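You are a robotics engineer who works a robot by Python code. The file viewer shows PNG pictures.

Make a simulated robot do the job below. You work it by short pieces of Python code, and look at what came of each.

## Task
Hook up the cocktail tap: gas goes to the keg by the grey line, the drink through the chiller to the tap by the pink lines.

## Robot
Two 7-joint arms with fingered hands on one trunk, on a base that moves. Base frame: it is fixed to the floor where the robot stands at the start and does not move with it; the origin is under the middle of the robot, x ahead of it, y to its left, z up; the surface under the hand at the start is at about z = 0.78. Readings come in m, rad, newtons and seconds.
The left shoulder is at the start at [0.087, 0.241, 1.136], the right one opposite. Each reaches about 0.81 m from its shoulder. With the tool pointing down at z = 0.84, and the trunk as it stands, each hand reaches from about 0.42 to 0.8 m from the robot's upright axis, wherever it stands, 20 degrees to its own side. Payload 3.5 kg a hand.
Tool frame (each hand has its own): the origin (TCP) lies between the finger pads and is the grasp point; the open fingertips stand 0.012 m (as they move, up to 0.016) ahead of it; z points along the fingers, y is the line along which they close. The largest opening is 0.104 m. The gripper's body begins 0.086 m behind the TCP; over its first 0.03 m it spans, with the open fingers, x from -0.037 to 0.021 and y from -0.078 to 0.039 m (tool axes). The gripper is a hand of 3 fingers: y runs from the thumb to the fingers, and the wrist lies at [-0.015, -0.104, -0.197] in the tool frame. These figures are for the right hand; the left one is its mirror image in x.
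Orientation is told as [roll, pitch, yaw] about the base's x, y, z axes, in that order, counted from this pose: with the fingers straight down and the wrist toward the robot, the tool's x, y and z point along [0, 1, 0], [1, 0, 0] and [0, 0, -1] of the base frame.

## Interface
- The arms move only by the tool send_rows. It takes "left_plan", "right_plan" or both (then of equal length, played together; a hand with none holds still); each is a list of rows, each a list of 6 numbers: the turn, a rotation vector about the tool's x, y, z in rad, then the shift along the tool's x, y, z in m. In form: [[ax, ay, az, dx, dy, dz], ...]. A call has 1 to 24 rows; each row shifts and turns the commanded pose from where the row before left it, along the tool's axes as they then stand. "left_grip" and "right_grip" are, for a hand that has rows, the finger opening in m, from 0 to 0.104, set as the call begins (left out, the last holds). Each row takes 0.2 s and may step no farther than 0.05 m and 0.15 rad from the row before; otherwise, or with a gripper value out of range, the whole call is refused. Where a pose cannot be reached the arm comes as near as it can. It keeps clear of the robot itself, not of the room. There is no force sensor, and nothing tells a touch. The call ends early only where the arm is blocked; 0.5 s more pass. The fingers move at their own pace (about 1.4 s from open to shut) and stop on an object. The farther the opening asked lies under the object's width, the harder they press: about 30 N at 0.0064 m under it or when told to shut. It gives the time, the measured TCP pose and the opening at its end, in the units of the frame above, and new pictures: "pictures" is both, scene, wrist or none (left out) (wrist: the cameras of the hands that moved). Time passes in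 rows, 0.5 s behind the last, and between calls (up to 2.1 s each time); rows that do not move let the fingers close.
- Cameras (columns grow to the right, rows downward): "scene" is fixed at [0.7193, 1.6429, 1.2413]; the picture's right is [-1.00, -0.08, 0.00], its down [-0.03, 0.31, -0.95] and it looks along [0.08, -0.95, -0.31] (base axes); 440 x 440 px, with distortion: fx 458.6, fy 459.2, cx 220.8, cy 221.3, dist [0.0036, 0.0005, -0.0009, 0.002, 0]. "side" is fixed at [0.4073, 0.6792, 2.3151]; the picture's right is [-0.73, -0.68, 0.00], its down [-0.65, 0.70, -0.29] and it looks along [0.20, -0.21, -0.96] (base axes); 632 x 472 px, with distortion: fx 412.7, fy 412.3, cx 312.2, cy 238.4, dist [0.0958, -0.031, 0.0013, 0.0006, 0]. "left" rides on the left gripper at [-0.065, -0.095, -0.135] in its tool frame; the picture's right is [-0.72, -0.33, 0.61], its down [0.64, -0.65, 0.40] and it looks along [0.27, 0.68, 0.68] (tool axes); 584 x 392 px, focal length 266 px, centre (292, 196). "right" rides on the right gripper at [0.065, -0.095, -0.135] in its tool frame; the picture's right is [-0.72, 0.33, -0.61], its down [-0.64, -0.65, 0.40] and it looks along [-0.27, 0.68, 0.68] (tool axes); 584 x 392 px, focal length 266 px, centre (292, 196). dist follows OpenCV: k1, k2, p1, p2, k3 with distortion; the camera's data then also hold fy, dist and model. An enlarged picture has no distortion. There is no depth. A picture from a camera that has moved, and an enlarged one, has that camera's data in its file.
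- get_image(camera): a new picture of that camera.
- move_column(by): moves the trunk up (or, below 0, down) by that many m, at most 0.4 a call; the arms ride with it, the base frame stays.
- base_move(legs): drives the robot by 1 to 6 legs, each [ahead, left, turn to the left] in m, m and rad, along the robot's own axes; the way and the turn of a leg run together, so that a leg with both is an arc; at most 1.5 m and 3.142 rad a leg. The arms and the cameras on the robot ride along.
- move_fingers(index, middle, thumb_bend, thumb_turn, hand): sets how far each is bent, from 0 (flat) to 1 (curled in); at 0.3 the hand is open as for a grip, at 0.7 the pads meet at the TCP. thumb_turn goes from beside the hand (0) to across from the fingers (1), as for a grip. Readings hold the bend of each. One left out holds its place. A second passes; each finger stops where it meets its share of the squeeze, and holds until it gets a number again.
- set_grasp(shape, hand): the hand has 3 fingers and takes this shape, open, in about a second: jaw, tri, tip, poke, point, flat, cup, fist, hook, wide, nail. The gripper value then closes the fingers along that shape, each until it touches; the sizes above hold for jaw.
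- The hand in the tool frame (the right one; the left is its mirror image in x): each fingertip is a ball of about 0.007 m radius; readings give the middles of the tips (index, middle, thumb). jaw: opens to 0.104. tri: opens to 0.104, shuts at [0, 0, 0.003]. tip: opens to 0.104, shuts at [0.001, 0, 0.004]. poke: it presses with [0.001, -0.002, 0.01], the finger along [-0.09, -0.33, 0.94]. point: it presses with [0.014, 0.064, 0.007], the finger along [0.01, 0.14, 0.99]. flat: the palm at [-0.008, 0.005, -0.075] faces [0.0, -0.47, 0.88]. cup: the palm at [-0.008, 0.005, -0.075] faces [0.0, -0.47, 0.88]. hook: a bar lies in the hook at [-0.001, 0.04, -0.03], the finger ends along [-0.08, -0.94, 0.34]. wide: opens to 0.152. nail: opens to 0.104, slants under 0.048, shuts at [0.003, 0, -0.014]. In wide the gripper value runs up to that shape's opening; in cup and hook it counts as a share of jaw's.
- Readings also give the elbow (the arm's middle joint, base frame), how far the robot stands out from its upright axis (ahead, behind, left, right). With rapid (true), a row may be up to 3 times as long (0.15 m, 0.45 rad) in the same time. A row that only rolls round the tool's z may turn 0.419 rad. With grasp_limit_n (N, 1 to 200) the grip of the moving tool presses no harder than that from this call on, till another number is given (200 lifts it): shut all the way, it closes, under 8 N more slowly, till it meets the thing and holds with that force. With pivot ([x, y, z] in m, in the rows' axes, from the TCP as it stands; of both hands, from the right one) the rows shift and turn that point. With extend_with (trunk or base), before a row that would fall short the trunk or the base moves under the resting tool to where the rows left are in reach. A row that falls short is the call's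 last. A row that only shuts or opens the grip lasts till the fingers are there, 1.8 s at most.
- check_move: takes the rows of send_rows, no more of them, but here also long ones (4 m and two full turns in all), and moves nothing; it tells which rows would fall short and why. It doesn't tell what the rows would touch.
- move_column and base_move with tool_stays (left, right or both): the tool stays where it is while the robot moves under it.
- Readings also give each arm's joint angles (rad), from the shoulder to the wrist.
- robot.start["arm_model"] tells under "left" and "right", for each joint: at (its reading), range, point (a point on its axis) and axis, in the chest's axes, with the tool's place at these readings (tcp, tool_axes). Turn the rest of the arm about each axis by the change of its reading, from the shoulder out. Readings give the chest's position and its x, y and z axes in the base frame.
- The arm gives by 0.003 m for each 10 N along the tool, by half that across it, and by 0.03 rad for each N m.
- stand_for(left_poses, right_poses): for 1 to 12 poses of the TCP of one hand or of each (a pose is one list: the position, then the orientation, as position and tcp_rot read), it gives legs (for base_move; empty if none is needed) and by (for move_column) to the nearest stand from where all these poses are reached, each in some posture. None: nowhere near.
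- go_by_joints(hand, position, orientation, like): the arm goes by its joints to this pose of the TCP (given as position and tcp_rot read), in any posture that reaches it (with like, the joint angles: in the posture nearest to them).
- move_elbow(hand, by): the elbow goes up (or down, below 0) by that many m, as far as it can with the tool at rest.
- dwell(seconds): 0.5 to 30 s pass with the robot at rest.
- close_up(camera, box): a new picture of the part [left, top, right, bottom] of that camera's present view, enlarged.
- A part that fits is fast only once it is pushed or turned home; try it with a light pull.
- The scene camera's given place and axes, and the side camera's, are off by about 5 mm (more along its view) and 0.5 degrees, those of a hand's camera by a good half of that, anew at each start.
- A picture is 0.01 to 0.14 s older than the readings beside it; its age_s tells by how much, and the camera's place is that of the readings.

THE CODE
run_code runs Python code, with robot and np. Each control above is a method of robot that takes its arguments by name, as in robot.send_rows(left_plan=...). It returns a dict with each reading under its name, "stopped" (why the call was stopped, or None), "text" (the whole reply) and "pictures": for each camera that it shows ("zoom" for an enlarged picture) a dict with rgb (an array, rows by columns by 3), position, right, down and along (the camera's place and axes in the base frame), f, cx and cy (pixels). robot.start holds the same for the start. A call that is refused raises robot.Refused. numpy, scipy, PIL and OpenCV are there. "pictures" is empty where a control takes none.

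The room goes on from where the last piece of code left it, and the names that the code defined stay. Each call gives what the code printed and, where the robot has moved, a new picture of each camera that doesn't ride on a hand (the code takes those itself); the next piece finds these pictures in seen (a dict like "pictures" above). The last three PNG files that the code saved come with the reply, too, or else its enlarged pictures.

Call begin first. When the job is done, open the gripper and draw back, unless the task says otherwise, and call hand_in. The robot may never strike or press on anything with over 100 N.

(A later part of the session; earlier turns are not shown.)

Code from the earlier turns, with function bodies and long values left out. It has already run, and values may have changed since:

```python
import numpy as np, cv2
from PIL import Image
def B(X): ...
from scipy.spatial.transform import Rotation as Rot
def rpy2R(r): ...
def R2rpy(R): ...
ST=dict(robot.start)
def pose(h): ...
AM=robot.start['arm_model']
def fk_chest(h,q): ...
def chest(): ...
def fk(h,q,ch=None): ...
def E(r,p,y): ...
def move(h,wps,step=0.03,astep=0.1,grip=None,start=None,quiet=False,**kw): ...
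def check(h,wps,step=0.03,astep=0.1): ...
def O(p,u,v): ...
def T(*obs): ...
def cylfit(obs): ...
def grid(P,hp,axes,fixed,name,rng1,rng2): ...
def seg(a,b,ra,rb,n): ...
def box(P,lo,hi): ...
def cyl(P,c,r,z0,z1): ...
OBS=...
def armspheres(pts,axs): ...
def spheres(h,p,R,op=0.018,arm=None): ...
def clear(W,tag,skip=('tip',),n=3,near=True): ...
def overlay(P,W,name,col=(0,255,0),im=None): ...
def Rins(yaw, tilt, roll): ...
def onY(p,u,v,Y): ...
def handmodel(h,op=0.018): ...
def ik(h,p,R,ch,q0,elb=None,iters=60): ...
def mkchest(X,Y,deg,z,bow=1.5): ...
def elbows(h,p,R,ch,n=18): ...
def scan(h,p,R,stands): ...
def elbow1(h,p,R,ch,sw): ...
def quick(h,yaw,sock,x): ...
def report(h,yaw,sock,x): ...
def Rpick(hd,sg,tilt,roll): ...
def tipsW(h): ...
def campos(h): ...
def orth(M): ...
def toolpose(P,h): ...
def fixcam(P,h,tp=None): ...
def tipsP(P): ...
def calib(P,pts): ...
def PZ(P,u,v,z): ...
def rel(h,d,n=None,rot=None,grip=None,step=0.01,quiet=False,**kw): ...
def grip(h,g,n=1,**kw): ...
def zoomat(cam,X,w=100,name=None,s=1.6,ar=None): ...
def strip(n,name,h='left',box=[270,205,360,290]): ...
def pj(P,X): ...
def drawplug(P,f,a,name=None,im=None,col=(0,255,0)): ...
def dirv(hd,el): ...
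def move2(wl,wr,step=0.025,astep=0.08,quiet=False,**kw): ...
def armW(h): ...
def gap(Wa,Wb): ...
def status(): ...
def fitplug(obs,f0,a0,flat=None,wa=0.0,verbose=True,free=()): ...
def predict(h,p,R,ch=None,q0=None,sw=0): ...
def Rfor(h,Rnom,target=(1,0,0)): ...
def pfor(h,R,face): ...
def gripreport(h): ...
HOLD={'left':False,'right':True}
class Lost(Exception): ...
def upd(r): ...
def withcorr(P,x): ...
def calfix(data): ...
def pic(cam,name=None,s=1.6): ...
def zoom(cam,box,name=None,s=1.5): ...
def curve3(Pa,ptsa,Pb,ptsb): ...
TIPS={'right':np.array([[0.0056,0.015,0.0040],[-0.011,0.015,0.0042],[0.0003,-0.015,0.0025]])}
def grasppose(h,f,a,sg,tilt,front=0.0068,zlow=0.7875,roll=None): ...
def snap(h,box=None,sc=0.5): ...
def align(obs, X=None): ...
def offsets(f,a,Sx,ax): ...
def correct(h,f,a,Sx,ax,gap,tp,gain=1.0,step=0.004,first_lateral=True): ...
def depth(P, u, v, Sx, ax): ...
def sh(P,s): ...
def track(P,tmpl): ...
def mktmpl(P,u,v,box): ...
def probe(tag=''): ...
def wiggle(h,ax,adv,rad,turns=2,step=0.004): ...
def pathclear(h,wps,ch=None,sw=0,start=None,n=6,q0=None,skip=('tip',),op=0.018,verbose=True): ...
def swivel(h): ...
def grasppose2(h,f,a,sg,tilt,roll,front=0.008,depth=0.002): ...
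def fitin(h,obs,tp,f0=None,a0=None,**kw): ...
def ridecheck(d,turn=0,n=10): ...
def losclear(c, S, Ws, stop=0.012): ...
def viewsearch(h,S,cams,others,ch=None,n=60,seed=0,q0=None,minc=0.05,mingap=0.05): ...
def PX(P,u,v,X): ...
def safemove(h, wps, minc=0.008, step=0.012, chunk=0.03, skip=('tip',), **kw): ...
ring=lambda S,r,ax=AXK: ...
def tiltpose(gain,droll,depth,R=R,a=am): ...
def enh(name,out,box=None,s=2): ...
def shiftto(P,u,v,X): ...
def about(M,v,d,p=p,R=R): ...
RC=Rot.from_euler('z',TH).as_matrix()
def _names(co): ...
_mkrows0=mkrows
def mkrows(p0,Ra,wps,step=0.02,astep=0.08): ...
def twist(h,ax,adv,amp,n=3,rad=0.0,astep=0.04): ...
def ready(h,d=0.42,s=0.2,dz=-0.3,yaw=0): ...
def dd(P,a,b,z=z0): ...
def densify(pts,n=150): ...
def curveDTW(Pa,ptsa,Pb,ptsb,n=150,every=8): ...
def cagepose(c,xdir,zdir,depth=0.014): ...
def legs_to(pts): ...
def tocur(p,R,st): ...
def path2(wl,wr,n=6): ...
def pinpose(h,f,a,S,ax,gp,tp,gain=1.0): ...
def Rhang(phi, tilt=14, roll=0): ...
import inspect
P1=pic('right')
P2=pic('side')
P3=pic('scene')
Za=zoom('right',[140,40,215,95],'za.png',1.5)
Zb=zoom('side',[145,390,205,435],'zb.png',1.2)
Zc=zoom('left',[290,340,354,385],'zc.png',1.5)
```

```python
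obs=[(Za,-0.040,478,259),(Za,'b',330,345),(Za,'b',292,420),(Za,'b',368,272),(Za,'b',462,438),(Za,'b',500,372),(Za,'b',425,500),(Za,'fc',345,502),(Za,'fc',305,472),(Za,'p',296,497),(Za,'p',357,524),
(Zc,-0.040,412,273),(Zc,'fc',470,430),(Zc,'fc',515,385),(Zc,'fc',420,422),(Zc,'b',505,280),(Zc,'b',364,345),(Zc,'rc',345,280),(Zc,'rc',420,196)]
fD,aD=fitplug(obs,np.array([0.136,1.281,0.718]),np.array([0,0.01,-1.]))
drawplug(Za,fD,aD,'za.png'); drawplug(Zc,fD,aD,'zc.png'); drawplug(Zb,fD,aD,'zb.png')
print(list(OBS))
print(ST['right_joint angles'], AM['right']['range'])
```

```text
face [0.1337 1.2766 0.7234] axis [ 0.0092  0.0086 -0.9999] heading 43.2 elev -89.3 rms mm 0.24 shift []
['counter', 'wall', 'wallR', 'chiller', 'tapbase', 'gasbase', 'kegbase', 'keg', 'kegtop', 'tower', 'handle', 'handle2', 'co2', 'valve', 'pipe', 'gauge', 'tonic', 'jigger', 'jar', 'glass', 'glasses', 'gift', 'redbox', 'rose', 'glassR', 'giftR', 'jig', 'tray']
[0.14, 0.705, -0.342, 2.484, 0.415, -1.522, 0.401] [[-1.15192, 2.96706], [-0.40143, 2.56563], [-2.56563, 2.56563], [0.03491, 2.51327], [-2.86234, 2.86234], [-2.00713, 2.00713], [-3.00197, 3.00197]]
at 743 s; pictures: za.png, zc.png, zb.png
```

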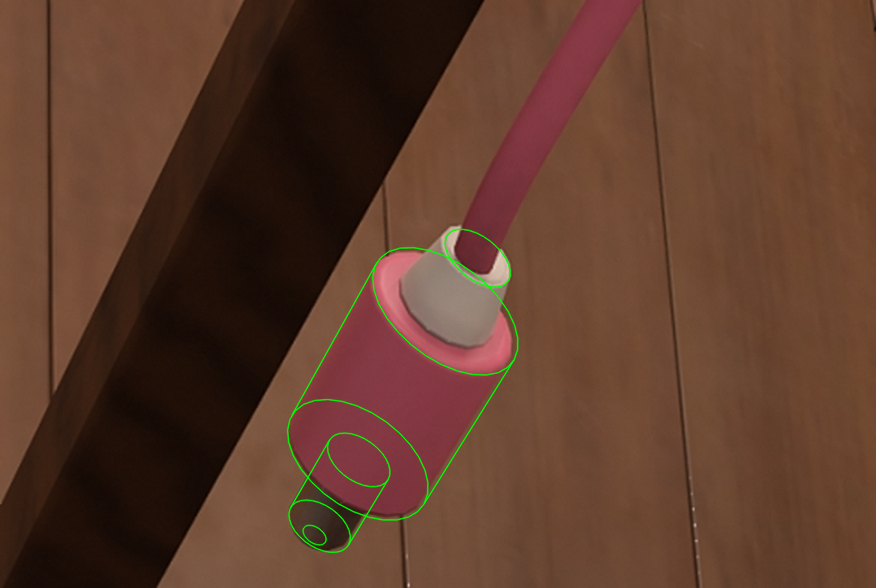

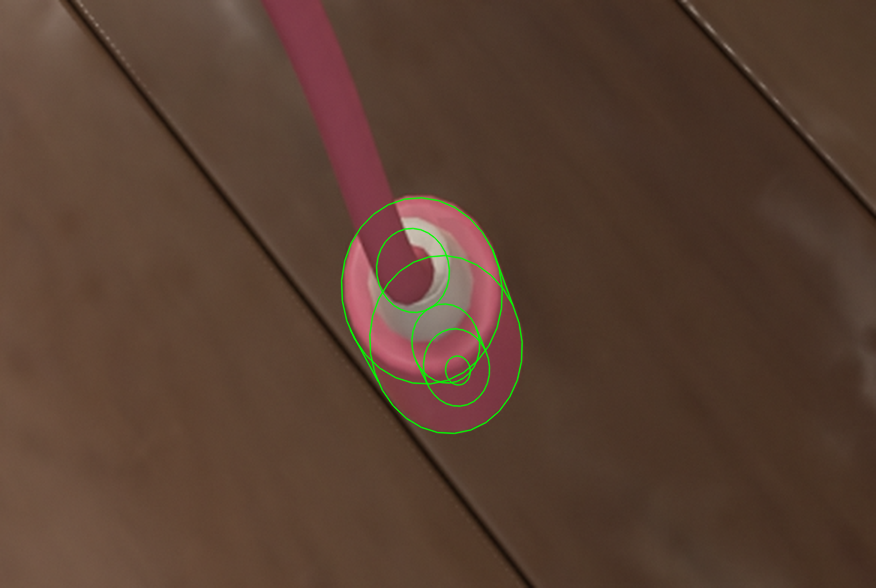

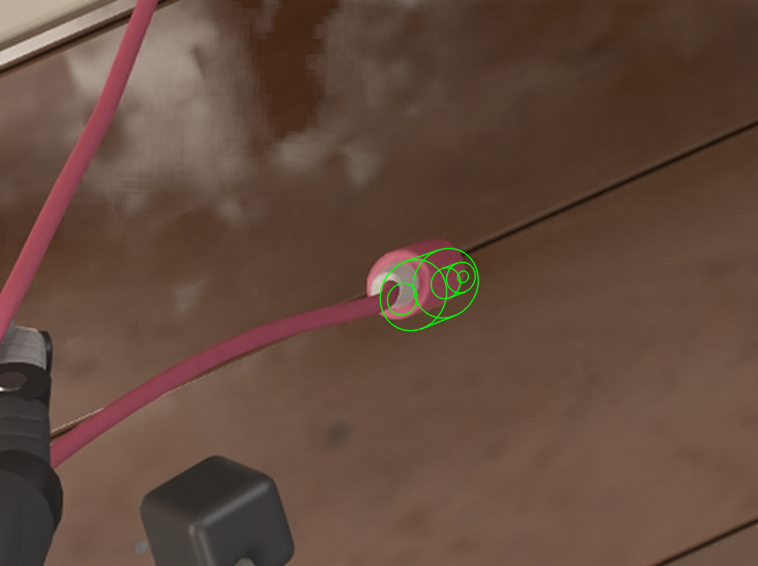

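```python
def mkrows(p0,Ra,wps,step=0.02,astep=0.08):
    assert np.allclose(RC,Rot.from_euler('z',-0.4241150082346221).as_matrix()), 'frame matrix changed'
    for p_ in [p0]+[w[0] for w in wps]:
        assert (0.775<p_[2]<1.6) or (p_[0]<0.18 and 0.68<p_[2]<1.6), 'height out of range'
    return _mkrows0(p0,Ra,wps,step,astep)
def hangpose(h,f,a,phi,tilt,roll,front=0.008,depth=0.002):
    a=np.array(a,float); dn=np.array([0,0,-1.]); Rm=Rot.from_rotvec(np.cross(dn,a)).as_matrix()
    R=Rm@Rhang(phi,tilt,roll); w=TIPS[h]@R.T
    app=Rm@dirv(np.radians(phi),0); side=np.cross(a,app)
    al=(w[:2]@a).max(); mid=((w[0]+w[1])/2+w[2])/2
    p=np.array(f)-a*(front+al)-side*(mid@side)-app*(mid@app-depth)
    return p,R,app
for phi in (60,80,95,110,125):
  for roll in (-3,):
    p_,R_,app_=hangpose('right',fD,aD,phi,12,roll)
    print(phi,'tips deep',((p_+TIPS['right']@R_.T-fD)@app_*1000).round(1),'along',((p_+TIPS['right']@R_.T-fD)@aD*1000).round(1))
    pathclear('right',[(p_-app_*0.06,R_),(p_,R_)],sw=-18,n=8)
print(swivel('right'))
grasppose('right',np.array([0.3,0,0.789]),np.array([1,0,0]),1,12,front=0.0075)
```

```text
60 tips deep [3.3 0.1 2.3] along [-24.3  -8.  -19.4]
[0.103 1.224 0.742] (0.0896, 'counter', 'finger') ikerr 0.2416 q [ 0.7   0.   -1.99  1.03 -0.64 -1.62  3.  ]
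[0.133 1.276 0.743] (0.0764, 'counter', 'finger') ikerr 0.2406 q [ 0.39 -0.22 -0.99  0.66 -1.56 -1.1   3.  ]
80 tips deep [3.3 0.1 2.3] along [-24.3  -8.  -19.4]
[0.123 1.216 0.742] (0.0671, 'counter', 'finger') ikerr 0.2298 q [ 0.65  0.29 -1.78  1.19 -1.06 -1.19  3.  ]
[0.133 1.276 0.743] (0.0662, 'counter', 'finger') ikerr 0.2393 q [ 0.7   0.11 -1.76  0.96 -1.02 -1.11  3.  ]
95 tips deep [3.3 0.1 2.3] along [-24.3  -8.  -19.4]
[0.139 1.216 0.743] (0.047, 'counter', 'finger') ikerr 0.2898 q [ 0.59  0.42 -1.51  1.17 -1.5  -0.77  3.  ]
[0.133 1.275 0.743] (0.052, 'counter', 'finger') ikerr 0.2892 q [ 0.68  0.23 -1.6   0.99 -1.39 -0.78  3.  ]
110 tips deep [3.3 0.1 2.3] along [-24.3  -8.  -19.4]
[0.154 1.219 0.743] (0.0172, 'counter', 'finger') ikerr 0.0 q [ 0.59  0.39 -1.35  0.97  0.92  0.56  1.31]
[0.134 1.275 0.743] (0.0199, 'counter', 'finger') ikerr 0.0 q [ 0.69  0.23 -1.51  0.85  1.17  0.59  1.18]
125 tips deep [3.3 0.1 2.3] along [-24.3  -8.  -19.4]
[0.168 1.226 0.743] (-0.0121, 'counter', 'finger') ikerr 0.0354 q [ 0.64  0.19 -0.91  0.52  2.86 -0.8  -1.01]
[0.134 1.276 0.743] (-0.0078, 'counter', 'finger') ikerr 0.0 q [ 0.63  0.08 -0.91  0.52  2.86 -0.71 -1.06]
(np.float64(0.0022482224508512476), -44)
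roll -4.0 tips z [0.7875 0.7907 0.788 ] along [-0.0238 -0.0075 -0.0189]
at 743 s; pictures: none, as the robot has not moved
```

```python
def jointpath(h,qa,qb,n=10,others=(),pts_=None,op=0.04):
    for t in np.linspace(0,1,n+1):
        q=np.array(qa)+(np.array(qb)-np.array(qa))*t; p,R,pts,axs=fk(h,q); W,tag=spheres(h,p,R,op=op,arm=(pts,axs))
        print(round(t,2),p.round(3),clear(W,tag,skip=(),n=1),[round(gap(W,o),3) for o in others],'plugdir',(R@np.array([-0.97,0,0.24])).round(2))
WLnow=armW('left')[0]
Wdang=np.array([[0.134,1.277,z,0.01] for z in np.arange(0.71,1.05,0.01)])
for phi in (85,95,105):
    p_,R_,app_=hangpose('right',fD,aD,phi,12,-4,depth=0.001)
    for sw in (-44,-18):
        for pp in (p_-app_*0.09+[0,0,0.02],p_):
            q,err,W,tag=predict('right',pp,R_,None,[.69,.23,-1.51,.85,1.17,.59,1.18],sw); print(phi,sw,pp.round(3),q.round(2),round(err,4),clear(W,tag,skip=(),n=1))
p_,R_,app_=hangpose('right',fD,aD,95,12,-4,depth=0.001)
qb=predict('right',p_-app_*0.09+[-0.02,0,0.02],R_,None,[.69,.23,-1.51,.85,1.17,.59,1.18],-30)[0]
jointpath('right',ST['right_joint angles'],qb,others=(WLnow,Wdang))
```

```text
85 -44 [0.125 1.185 0.762] [ 0.32  0.41 -1.22  1.38  1.7   0.84  0.39] 0.0 [(0.0712, 'counter', 'finger')]
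85 -44 [0.133 1.275 0.743] [ 0.51  0.11 -1.36  0.95  1.74  0.86  0.52] 0.0 [(0.0635, 'counter', 'finger')]
85 -18 [0.125 1.185 0.762] [ 0.62  0.44 -1.71  1.38  1.99  1.12  0.49] 0.0 [(0.0712, 'counter', 'finger')]
85 -18 [0.133 1.275 0.743] [ 0.71  0.11 -1.79  0.95  2.09  1.06  0.61] 0.0 [(0.0635, 'counter', 'finger')]
95 -44 [0.141 1.185 0.762] [ 0.26  0.42 -0.98  1.34  1.33  0.5   0.64] 0.0 [(0.049, 'counter', 'finger')]
95 -44 [0.133 1.274 0.743] [ 0.49  0.17 -1.24  0.96  1.45  0.63  0.68] 0.0 [(0.0571, 'counter', 'finger')]
95 -18 [0.141 1.185 0.762] [ 0.54  0.52 -1.48  1.34  1.7   0.79  0.61] 0.0 [(0.049, 'counter', 'finger')]
95 -18 [0.133 1.274 0.743] [ 0.69  0.19 -1.68  0.96  1.83  0.85  0.7 ] 0.0 [(0.0571, 'counter', 'finger')]
105 -44 [0.157 1.188 0.763] [ 0.27  0.4  -0.81  1.24  0.49  0.33  1.4 ] 0.0 [(0.0217, 'counter', 'finger')]
105 -44 [0.134 1.274 0.743] [ 0.49  0.19 -1.12  0.92  0.94  0.47  1.08] 0.0 [(0.045, 'counter', 'finger')]
105 -18 [0.157 1.188 0.763] [ 0.52  0.53 -1.3   1.24  1.24  0.54  0.97] 0.0 [(0.0217, 'counter', 'finger')]
105 -18 [0.134 1.274 0.743] [ 0.68  0.23 -1.57  0.92  1.47  0.66  0.94] 0.0 [(0.045, 'counter', 'finger')]
0.0 [0.131 1.001 0.902] [(0.1251, 'tapbase', 'finger')] [np.float64(0.209), np.float64(0.216)] plugdir [ 0.76 -0.63 -0.16]
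0.1 [0.104 1.054 0.881] [(0.138, 'tapbase', 'finger')] [np.float64(0.179), np.float64(0.167)] plugdir [ 0.78 -0.51 -0.35]
0.2 [0.075 1.101 0.869] [(0.1528, 'counter', 'finger')] [np.float64(0.16), np.float64(0.129)] plugdir [ 0.75 -0.4  -0.53]
0.3 [0.048 1.14  0.863] [(0.1703, 'counter', 'finger')] [np.float64(0.15), np.float64(0.104)] plugdir [ 0.66 -0.29 -0.69]
0.4 [0.03  1.171 0.86 ] [(0.1782, 'counter', 'finger')] [np.float64(0.147), np.float64(0.086)] plugdir [ 0.54 -0.19 -0.82]
0.5 [0.022 1.196 0.858] [(0.1727, 'counter', 'finger')] [np.float64(0.149), np.float64(0.073)] plugdir [ 0.4  -0.12 -0.91]
0.6 [0.026 1.213 0.851] [(0.1571, 'counter', 'finger')] [np.float64(0.158), np.float64(0.061)] plugdir [ 0.27 -0.06 -0.96]
0.7 [0.04  1.221 0.837] [(0.1354, 'counter', 'finger')] [np.float64(0.176), np.float64(0.05)] plugdir [ 0.15 -0.01 -0.99]
0.8 [0.062 1.22  0.816] [(0.1106, 'counter', 'finger')] [np.float64(0.204), np.float64(0.04)] plugdir [ 0.06  0.02 -1.  ]
0.9 [0.09  1.209 0.79 ] [(0.0872, 'counter', 'finger')] [np.float64(0.238), np.float64(0.044)] plugdir [ 0.02  0.04 -1.  ]
1.0 [0.121 1.185 0.762] [(0.0613, 'counter', 'finger')] [np.float64(0.276), np.float64(0.07)] plugdir [ 0.01  0.04 -1.  ]
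at 743 s; pictures: none, as the robot has not moved
```

```python
pG,RG,appG=hangpose('right',fD,aD,93,12,-4,depth=0.001)
pre=pG-appG*0.13+[-0.03,0,0.04]
qb,err,W,tag=predict('right',pre,RG,None,[.69,.23,-1.51,.85,1.17,.59,1.18],-35); print(qb.round(2),err)
jointpath('right',ST['right_joint angles'],qb,n=6,others=(WLnow,Wdang))
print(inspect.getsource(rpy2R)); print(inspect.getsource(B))
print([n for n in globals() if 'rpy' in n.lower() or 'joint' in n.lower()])
```

```text
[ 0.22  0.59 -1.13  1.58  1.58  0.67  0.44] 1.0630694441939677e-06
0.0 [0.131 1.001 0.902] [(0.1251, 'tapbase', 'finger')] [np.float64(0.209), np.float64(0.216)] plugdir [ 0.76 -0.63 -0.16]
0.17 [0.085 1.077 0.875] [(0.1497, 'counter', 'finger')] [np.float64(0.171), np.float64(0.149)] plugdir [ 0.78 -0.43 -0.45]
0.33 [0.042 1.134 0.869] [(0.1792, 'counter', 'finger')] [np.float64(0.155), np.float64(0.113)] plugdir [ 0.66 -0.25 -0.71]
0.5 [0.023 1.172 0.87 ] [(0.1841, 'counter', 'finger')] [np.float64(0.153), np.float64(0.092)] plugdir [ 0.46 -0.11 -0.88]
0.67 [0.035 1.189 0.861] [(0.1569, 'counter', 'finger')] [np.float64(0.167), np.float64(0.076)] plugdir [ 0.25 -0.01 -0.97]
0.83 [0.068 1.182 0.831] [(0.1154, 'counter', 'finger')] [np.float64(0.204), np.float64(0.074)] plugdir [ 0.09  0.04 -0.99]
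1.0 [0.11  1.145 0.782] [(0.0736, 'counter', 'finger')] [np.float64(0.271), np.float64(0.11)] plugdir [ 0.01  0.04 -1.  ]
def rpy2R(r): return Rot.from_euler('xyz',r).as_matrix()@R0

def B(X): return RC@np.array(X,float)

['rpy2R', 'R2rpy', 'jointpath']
at 743 s; pictures: none, as the robot has not moved
```

```python
def gojoints(h,p,R,like):
    Rb=RC@R; o=[float(x) for x in R2rpy(Rb)]
    assert np.allclose(rpy2R(o),Rb,atol=1e-6)
    r=upd(robot.go_by_joints(hand=h,position=[float(x) for x in B(p)],orientation=o,like=[float(x) for x in like]))
    pp,RR=pose(h); print(r['stopped'],pp,np.degrees(Rot.from_matrix(RR.T@R).magnitude()).round(2),np.array(ST[h+'_joint angles']).round(2),ST[h+'_opening']); return r
r=gojoints('right',pre,RG,qb); print(r['text'][:400]); status(); print(swivel('right'),chest()[0])
P1=pic('right','r.png',1.5)
```

```text
None [0.1099 1.1437 0.7827] 0.19 [ 0.18  0.58 -1.07  1.59  1.56  0.64  0.43] 0.0498
time: 746.4
left_position: [0.6561, 1.0986, 1.0547]
left_tcp_rot: [-0.523, -0.004, 0.794]
left_opening: 0.0001
left_shape: jaw
left_bend: [0.7, 0.73, 0.7, 1.0]
left_fingertips: [[-0.0062, 0.0026, 0.0043], [0.0105, -0.0031, 0.0034], [0.0011, -0.0031, 0.0037]]
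left_joint angles: [1.63, 0.332, -1.494, 1.972, 0.728, -1.752, 2.403]
left_elbow: [0.464, 1.3765, 1.2017]
right_position: [0.5708, 0.9971, 0.
L [(0.1635, 'chiller', 'finger'), (0.1973, 'handle', 'thumb')] R [(0.0815, 'counter', 'finger'), (0.1305, 'tapbase', 'finger')] arms gap 0.271
(np.float64(0.005121676496647675), -38) [-0.2604  1.0211  1.2164]
at 747 s; pictures: scene, side, r.png
```

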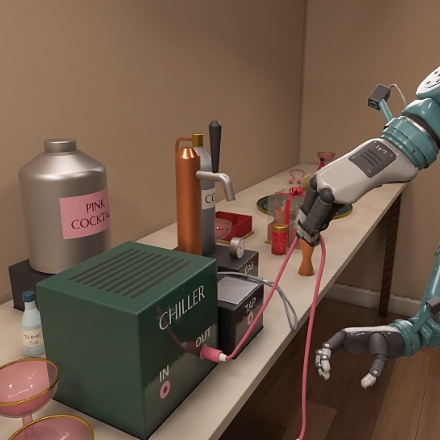

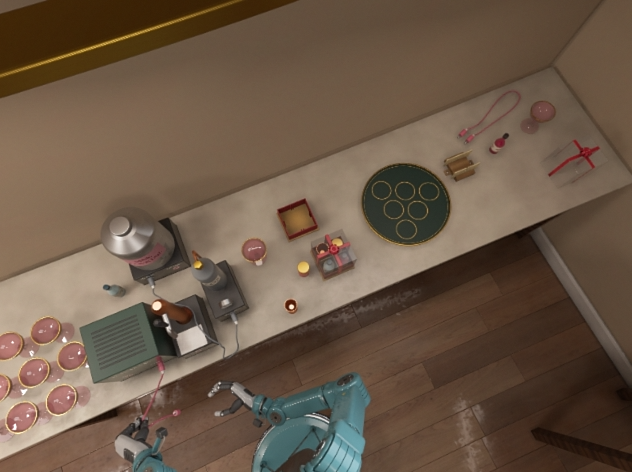

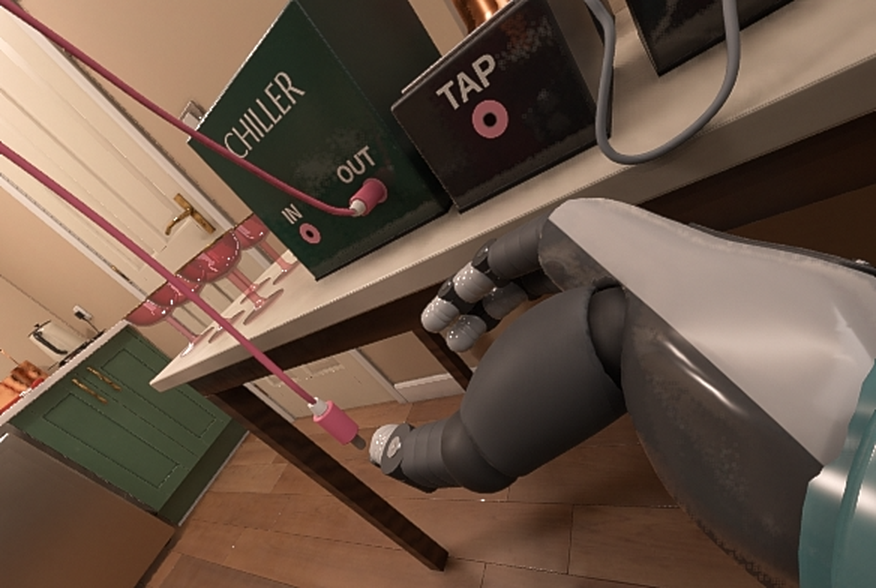

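```python
check('right',[(pG-appG*0.09,RG),(pG-appG*0.035,RG),(pG,RG)])
move('right',[(pG-appG*0.09,RG),(pG-appG*0.035,RG)],step=0.02); status()
Za=zoomat('right',fD+[0,0,0.012],110,'za.png',1.5); Zc=zoomat('left',fD+[0,0,0.02],110,'zc.png',1.5)
drawplug(Za,fD,aD,'za2.png')
```

```text
every row is in reach
right fingertips at the last pose, as now bent (base frame): [[0.678, 1.098, 0.747], [0.677, 1.095, 0.731], [0.618, 1.124, 0.741]]
right at [0.1364 1.2416 0.7404] err mm [-1.2 -2.1  2.4] rot err 0.19 open 0.0498 q [ 0.39  0.25 -1.12  1.1   1.42  0.61  0.61]
L [(0.1638, 'chiller', 'finger'), (0.1973, 'handle', 'thumb')] R [(0.0555, 'counter', 'finger'), (0.1049, 'tapbase', 'finger')] arms gap 0.255
at 751 s; pictures: scene, side, za.png, zc.png, za2.png
```

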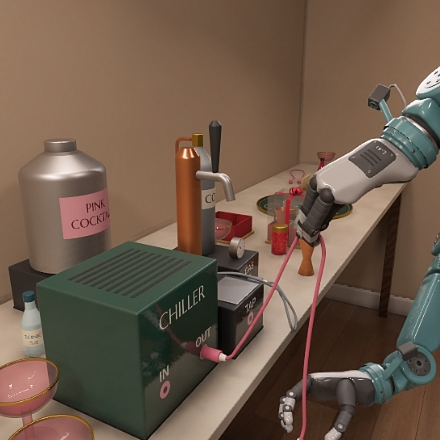

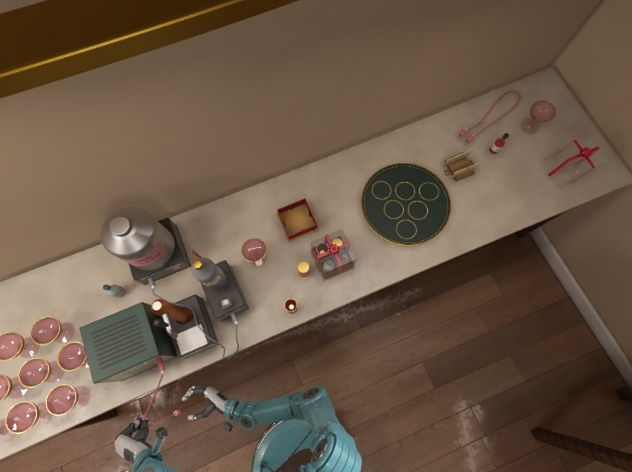

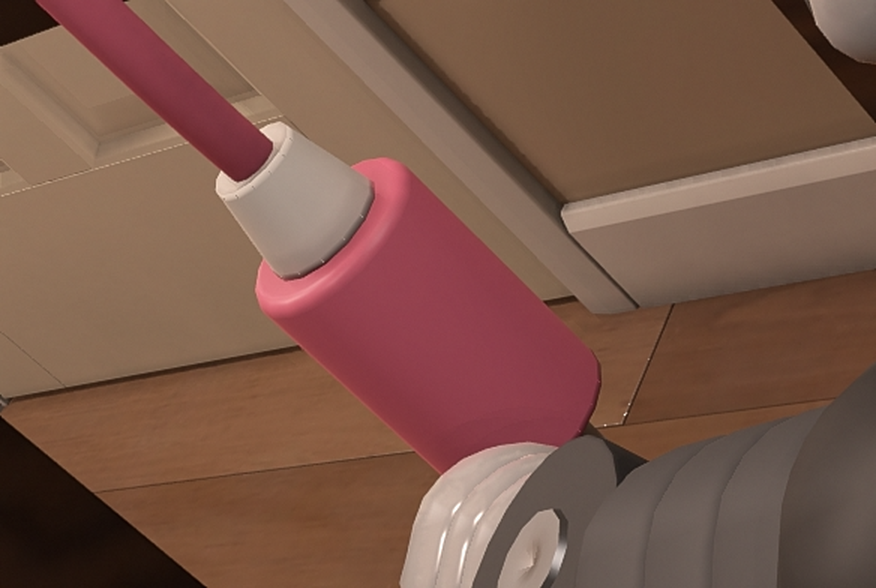

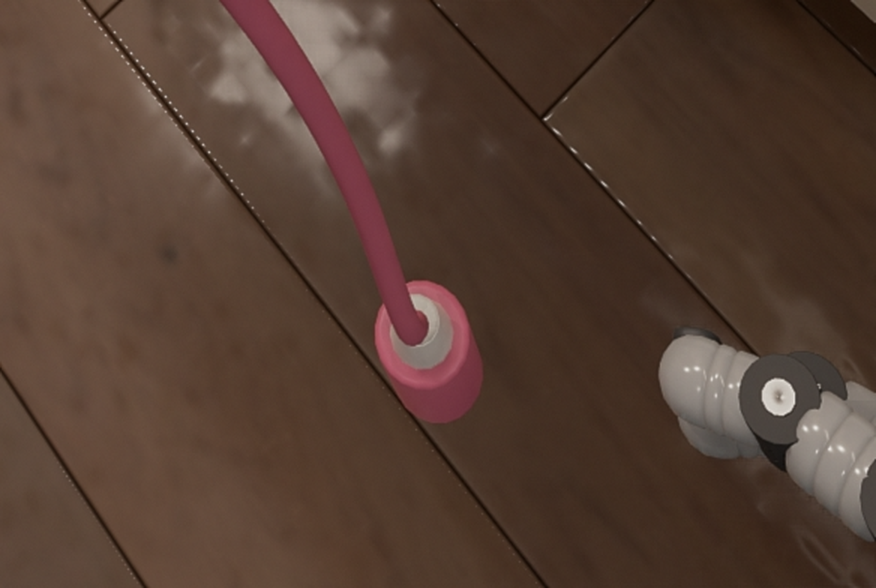

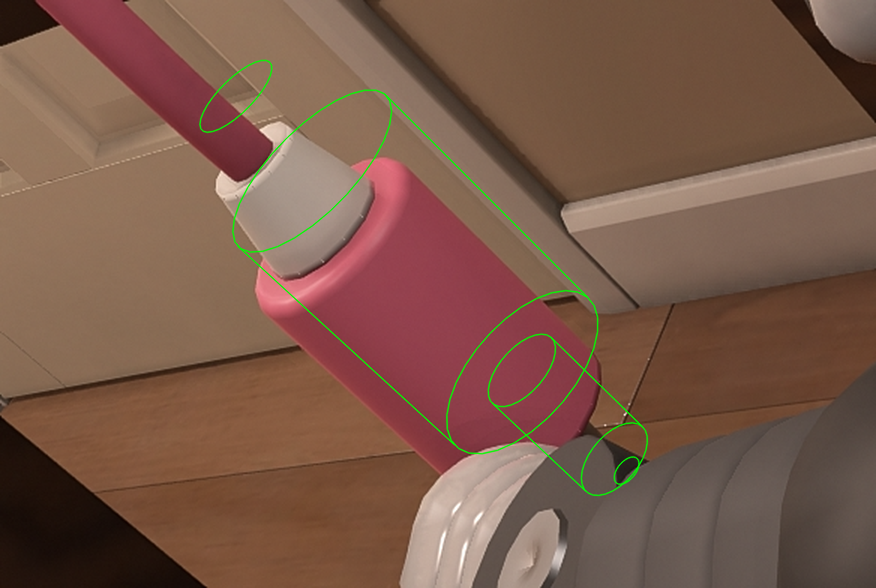

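```python
print(pose('left')[0])
obs=[(Za,-0.040,252,160),(Za,'b',420,181),(Za,'b',500,262),(Za,'b',585,346),(Za,'b',275,322),(Za,'b',350,389),(Za,'b',430,460),(Za,'fc',600,385),(Za,'fc',585,428),(Za,'rc',257,285),(Za,'rc',385,157),
(Zc,-0.040,415,325),(Zc,'fc',442,422),(Zc,'fc',478,398),(Zc,'b',476,340),(Zc,'b',393,385),(Zc,'rc',375,335),(Zc,'rc',420,281)]
fD2,aD2=fitplug(obs,fD,aD)
drawplug(Za,fD2,aD2,'za2.png'); overlay(Zc,tipsW('right'),'zc2.png',im=drawplug(Zc,fD2,aD2))
```

```text
[0.1456 1.271  1.0548]
face [0.1335 1.2814 0.7164] axis [ 0.0096 -0.0017 -1.    ] heading -9.8 elev -89.4 rms mm 0.23 shift []
at 751 s; pictures: za2.png, zc2.png
```

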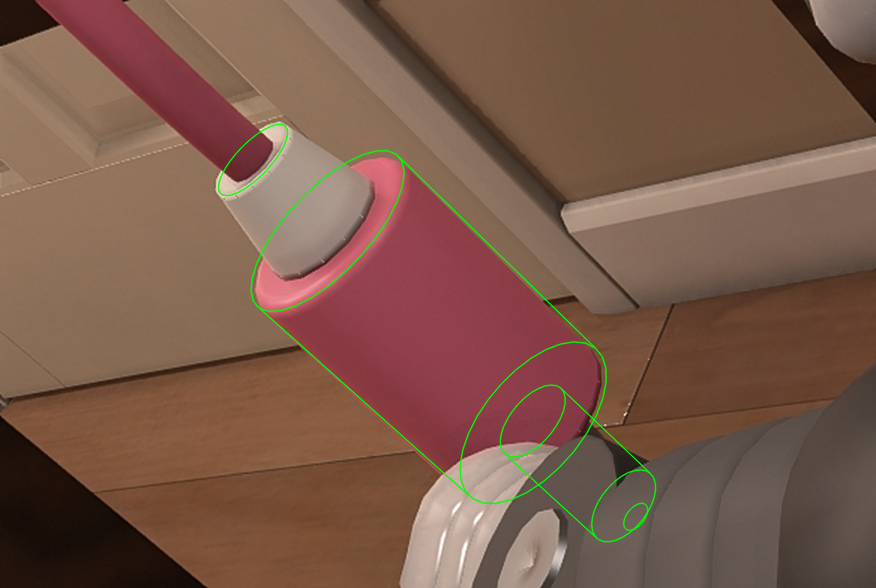

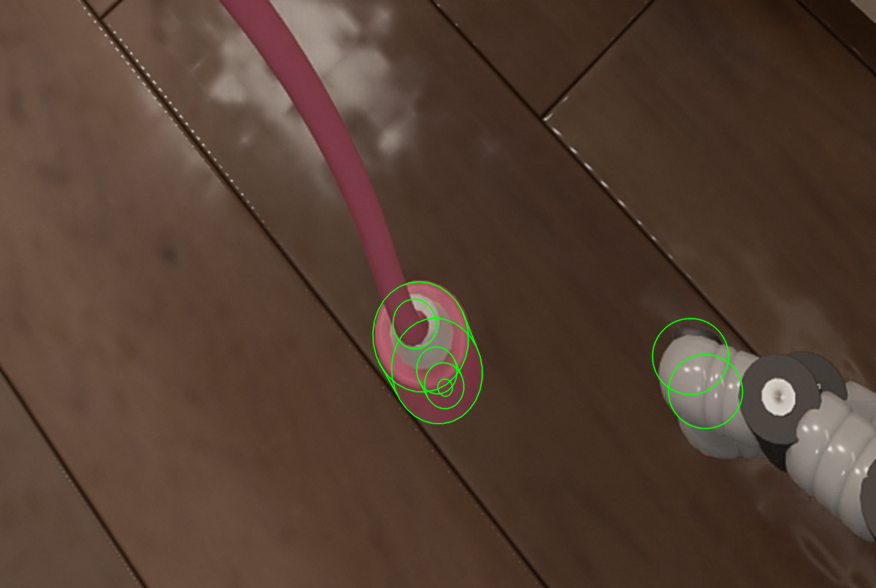

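```python
Zc2=shiftto(Zc,697,373,tipsW('right')[0,:3])
obs2=[((Zc2 if o[0] is Zc else o[0]),)+o[1:] for o in obs]
fD3,aD3=fitplug(obs2,fD,aD)
pG,RG,appG=hangpose('right',fD3,np.array([0,0,-1.]),93,12,-4,depth=0.001); print(pG)
move('right',[(pG-appG*0.025,RG),(pG,RG)],step=0.008); grip('right',0.034,n=1,grasp_limit_n=10)
Za=zoomat('right',fD3+[0,0,0.012],130,'za.png',1.5); Zc=zoomat('left',fD3+[0,0,0.02],80,'zc.png',1.5)
overlay(Za,tipsW('right'),'za2.png',im=drawplug(Za,fD3,aD3)); print(pose('right')[0],pG)
```

```text
face [0.1349 1.2839 0.7149] axis [ 0.0076 -0.0094 -0.9999] heading -51.2 elev -89.3 rms mm 0.18 shift []
[0.1348 1.282  0.7345]
right at [0.1353 1.2818 0.7369] err mm [-0.5  0.1 -2.4] rot err 0.28 open 0.0498 q [ 0.46  0.11 -1.13  0.92  1.38  0.61  0.66]
right open 0.0338 tips [[0.0062, 0.0242, 0.0042], [-0.0114, 0.024, 0.0039], [-0.0004, -0.0232, 0.0028]] bend [0.57, 0.57, 0.56, 1.0]
[0.1361 1.2811 0.7356] [0.1348 1.282  0.7345]
at 754 s; pictures: scene, side, za.png, zc.png, za2.png
```

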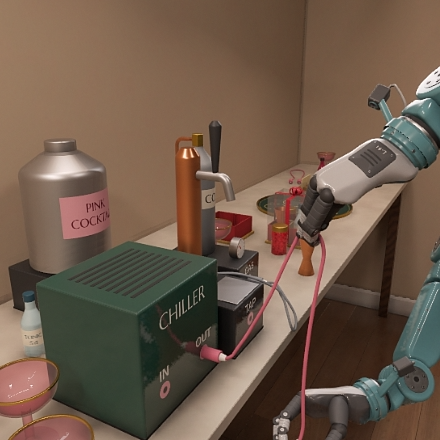

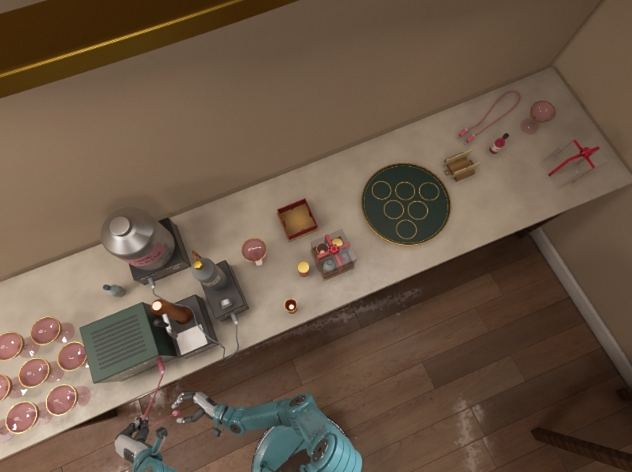

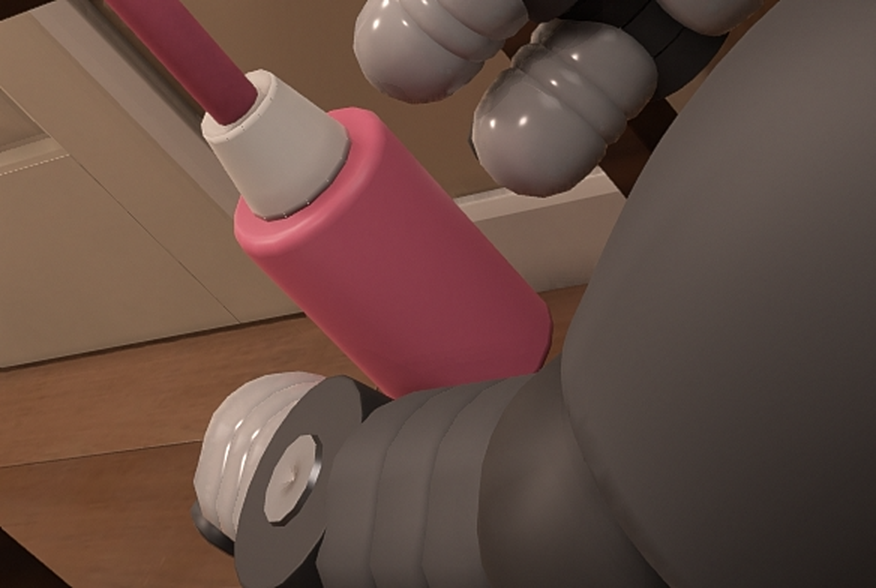

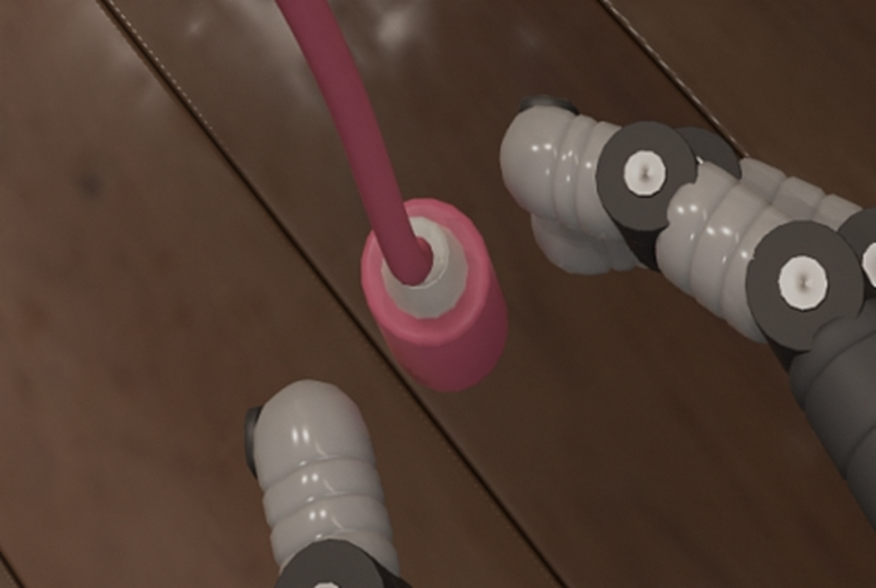

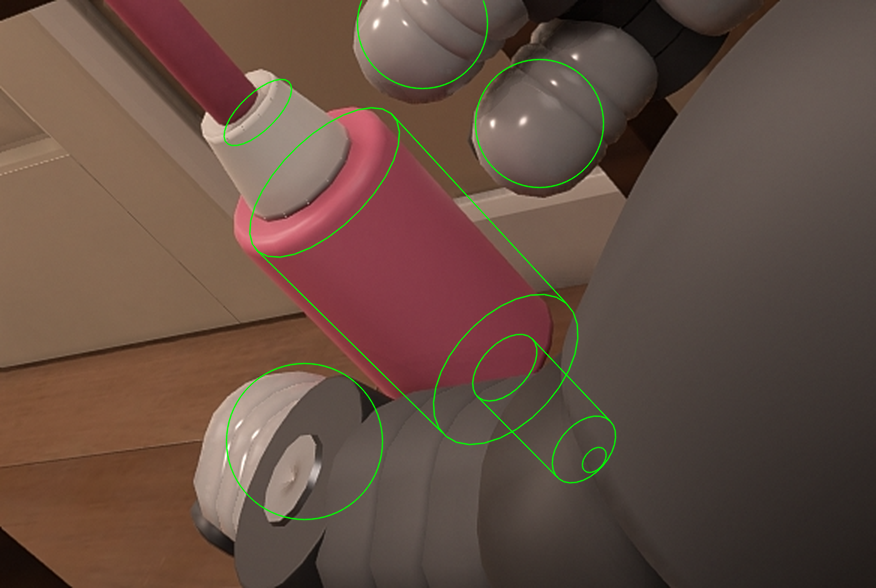

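```python
rel('right',appG*0.002,n=1); grip('right',0.0,n=1,grasp_limit_n=10); grip('right',0.0,n=2)
Za=zoom('right',[225,200,405,330],'za.png',1.5); Zc=zoomat('left',fD3+[0,0,0.02],80,'zc.png',1.5)
```

```text
right at [0.1345 1.2835 0.7358] err mm [ 1.4 -0.4 -0.2] rot err 0.0 open 0.0349 q [ 0.46  0.1  -1.13  0.91  1.38  0.61  0.66]
right open 0.0137 tips [[0.0063, 0.0107, 0.0046], [-0.0112, 0.011, 0.004], [-0.0003, -0.0174, 0.0032]] bend [0.67, 0.67, 0.62, 1.0]
right open 0.0131 tips [[0.0057, 0.0104, 0.0038], [-0.0112, 0.011, 0.004], [-0.0003, -0.0174, 0.0032]] bend [0.67, 0.67, 0.62, 1.0]
at 757 s; pictures: scene, side, za.png, zc.png
```

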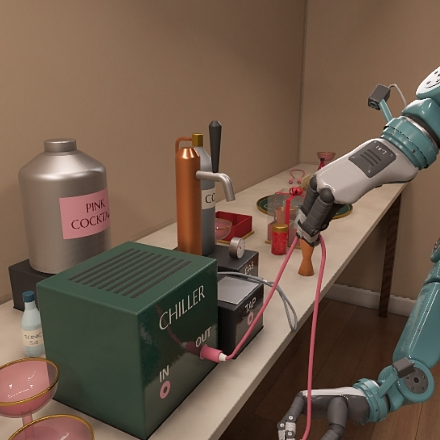

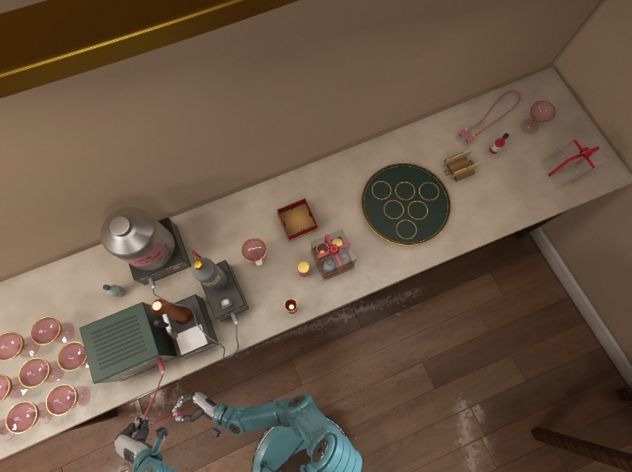

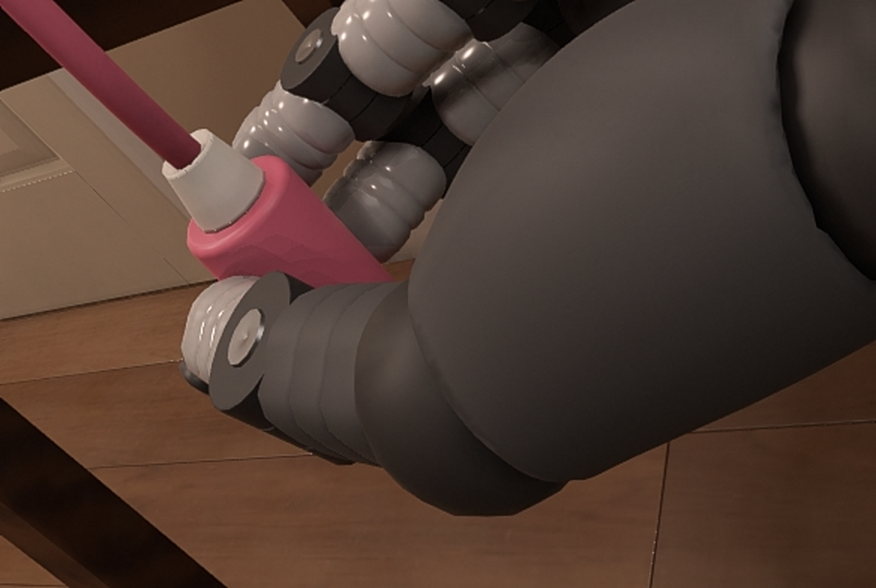

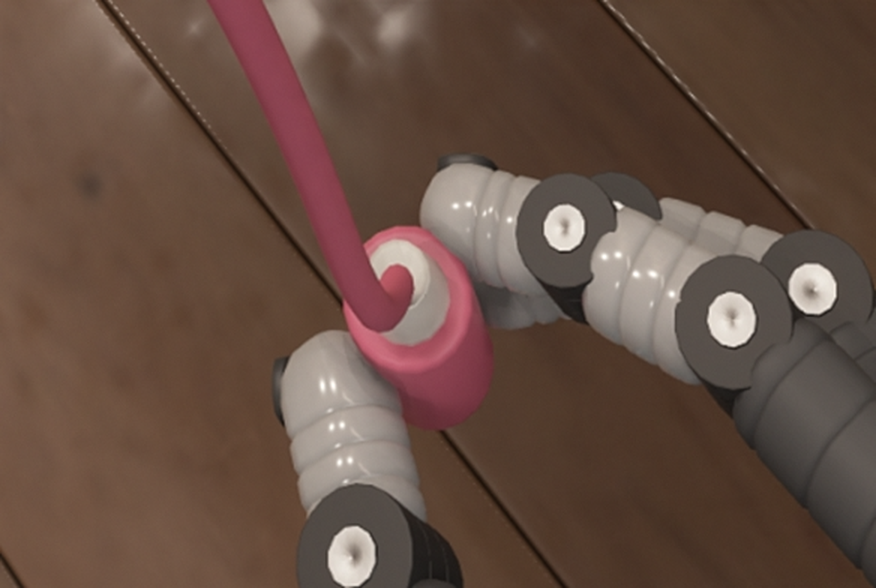

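```python
HOLD['right']=True
RL0=pose('left')[1]
wl=[(np.array([0.10,1.36,0.985]),RL0)]; wr=[(np.array([0.115,1.15,0.85]),RG)]
check('left',wl); check('right',wr)
a_,ta_=spheres('left',*wl[0]); b_,tb_=spheres('right',*wr[0]); print(gap(a_,b_),clear(a_,ta_),clear(b_,tb_))
move2(wl,wr,step=0.015); status()
print(np.round(ST['right_joint angles'],2),np.round(ST['left_joint angles'],2))
```

```text
every row is in reach
left fingertips at the last pose, as now bent (base frame): [[0.656, 1.195, 0.985], [0.642, 1.202, 0.978], [0.648, 1.196, 0.983]]
every row is in reach
right fingertips at the last pose, as now bent (base frame): [[0.589, 1.001, 0.855], [0.589, 0.997, 0.839], [0.564, 1.01, 0.85]]
0.2163237411082684 [(0.1855, 'chiller', 'finger'), (0.2104, 'glasses', 'finger'), (0.2358, 'counter', 'finger')] [(0.0966, 'counter', 'finger'), (0.1256, 'tapbase', 'finger'), (0.168, 'chiller', 'finger')]
t 759.3 base [-0.3019  0.9992 29.6285] chest [-0.2606  1.021   1.2159] travel [-0.311, 0.443]
left [0.0977 1.3598 0.9857] rpy [-30.1  -0.2  69.9] open 0.0001 elbow [-0.2284  1.5056  1.163 ] q [ 1.5   0.67 -1.59  2.13  0.56 -1.55  2.36]
right [0.1158 1.1499 0.8503] rpy [77.8  0.  -0.7] open 0.0121 elbow [-0.025   0.6927  0.9602] q [ 0.13  0.65 -0.94  1.9   1.95  0.57 -0.02]
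L [(0.1879, 'chiller', 'finger'), (0.2128, 'glasses', 'finger')] R [(0.0961, 'counter', 'finger'), (0.1246, 'tapbase', 'finger')] arms gap 0.217
[ 0.13  0.65 -0.94  1.9   1.95  0.57 -0.02] [ 1.5   0.67 -1.59  2.13  0.56 -1.55  2.36]
at 759 s; pictures: scene, side
```

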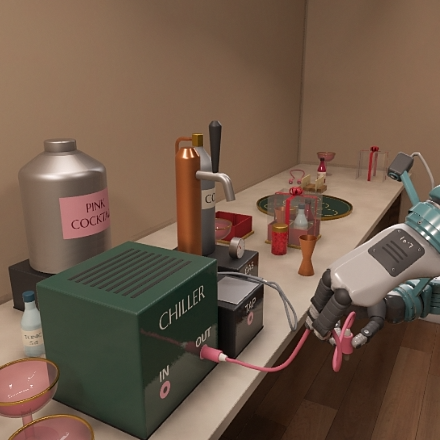

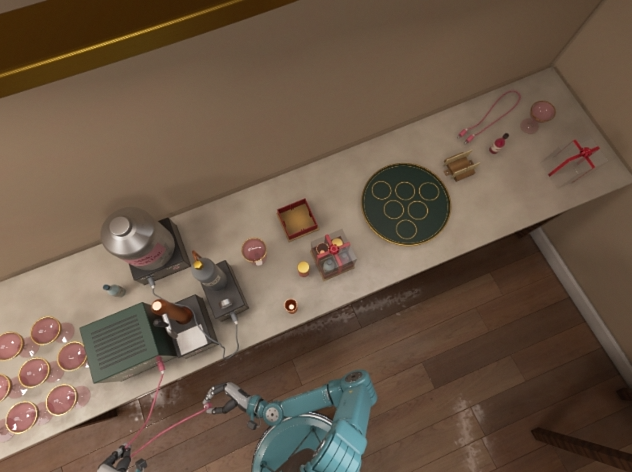

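```python
wl=[(np.array([0.10,1.35,0.88]),RL0)]
pathclear('left',wl,sw=swivel('left')[1]); move('left',wl,step=0.02)
grip('left',0.07); move('left',[(np.array([0.08,1.37,0.98]),RL0)],step=0.02); status(); print(ST['right_opening'],ST['right_fingertips'])
P1=pic('left','l.png',1.5); Za=zoom('right',[225,200,405,330],'za.png',1.5)
```

```text
[0.1  1.35 0.88] (0.1551, 'counter', 'finger') ikerr 0.0 q [ 1.28  0.61 -1.69  1.98  0.3  -1.43  2.45]
left at [0.102  1.3499 0.8781] err mm [-2.   0.1  1.9] rot err 0.1 open 0.0001 q [ 1.3   0.6  -1.72  1.96  0.3  -1.42  2.47]
left open 0.0687 tips [[-0.0054, 0.0415, 0.0033], [0.0111, 0.0417, 0.0048], [-0.0003, -0.0432, 0.0029]] bend [0.43, 0.43, 0.44, 0.99]
left at [0.0799 1.3679 0.9814] err mm [ 0.1  2.1 -1.4] rot err 0.14 open 0.0694 q [ 1.49  0.74 -1.61  2.19  0.54 -1.54  2.37]
L [(0.2051, 'chiller', 'finger'), (0.2249, 'glasses', 'finger')] R [(0.0958, 'counter', 'finger'), (0.1246, 'tapbase', 'finger')] arms gap 0.224
0.0124 [[0.0057, 0.0113, 0.0034], [-0.0095, 0.0108, 0.0033], [-0.0006, -0.0173, 0.0033]]
at 764 s; pictures: scene, side, l.png, za.png
```

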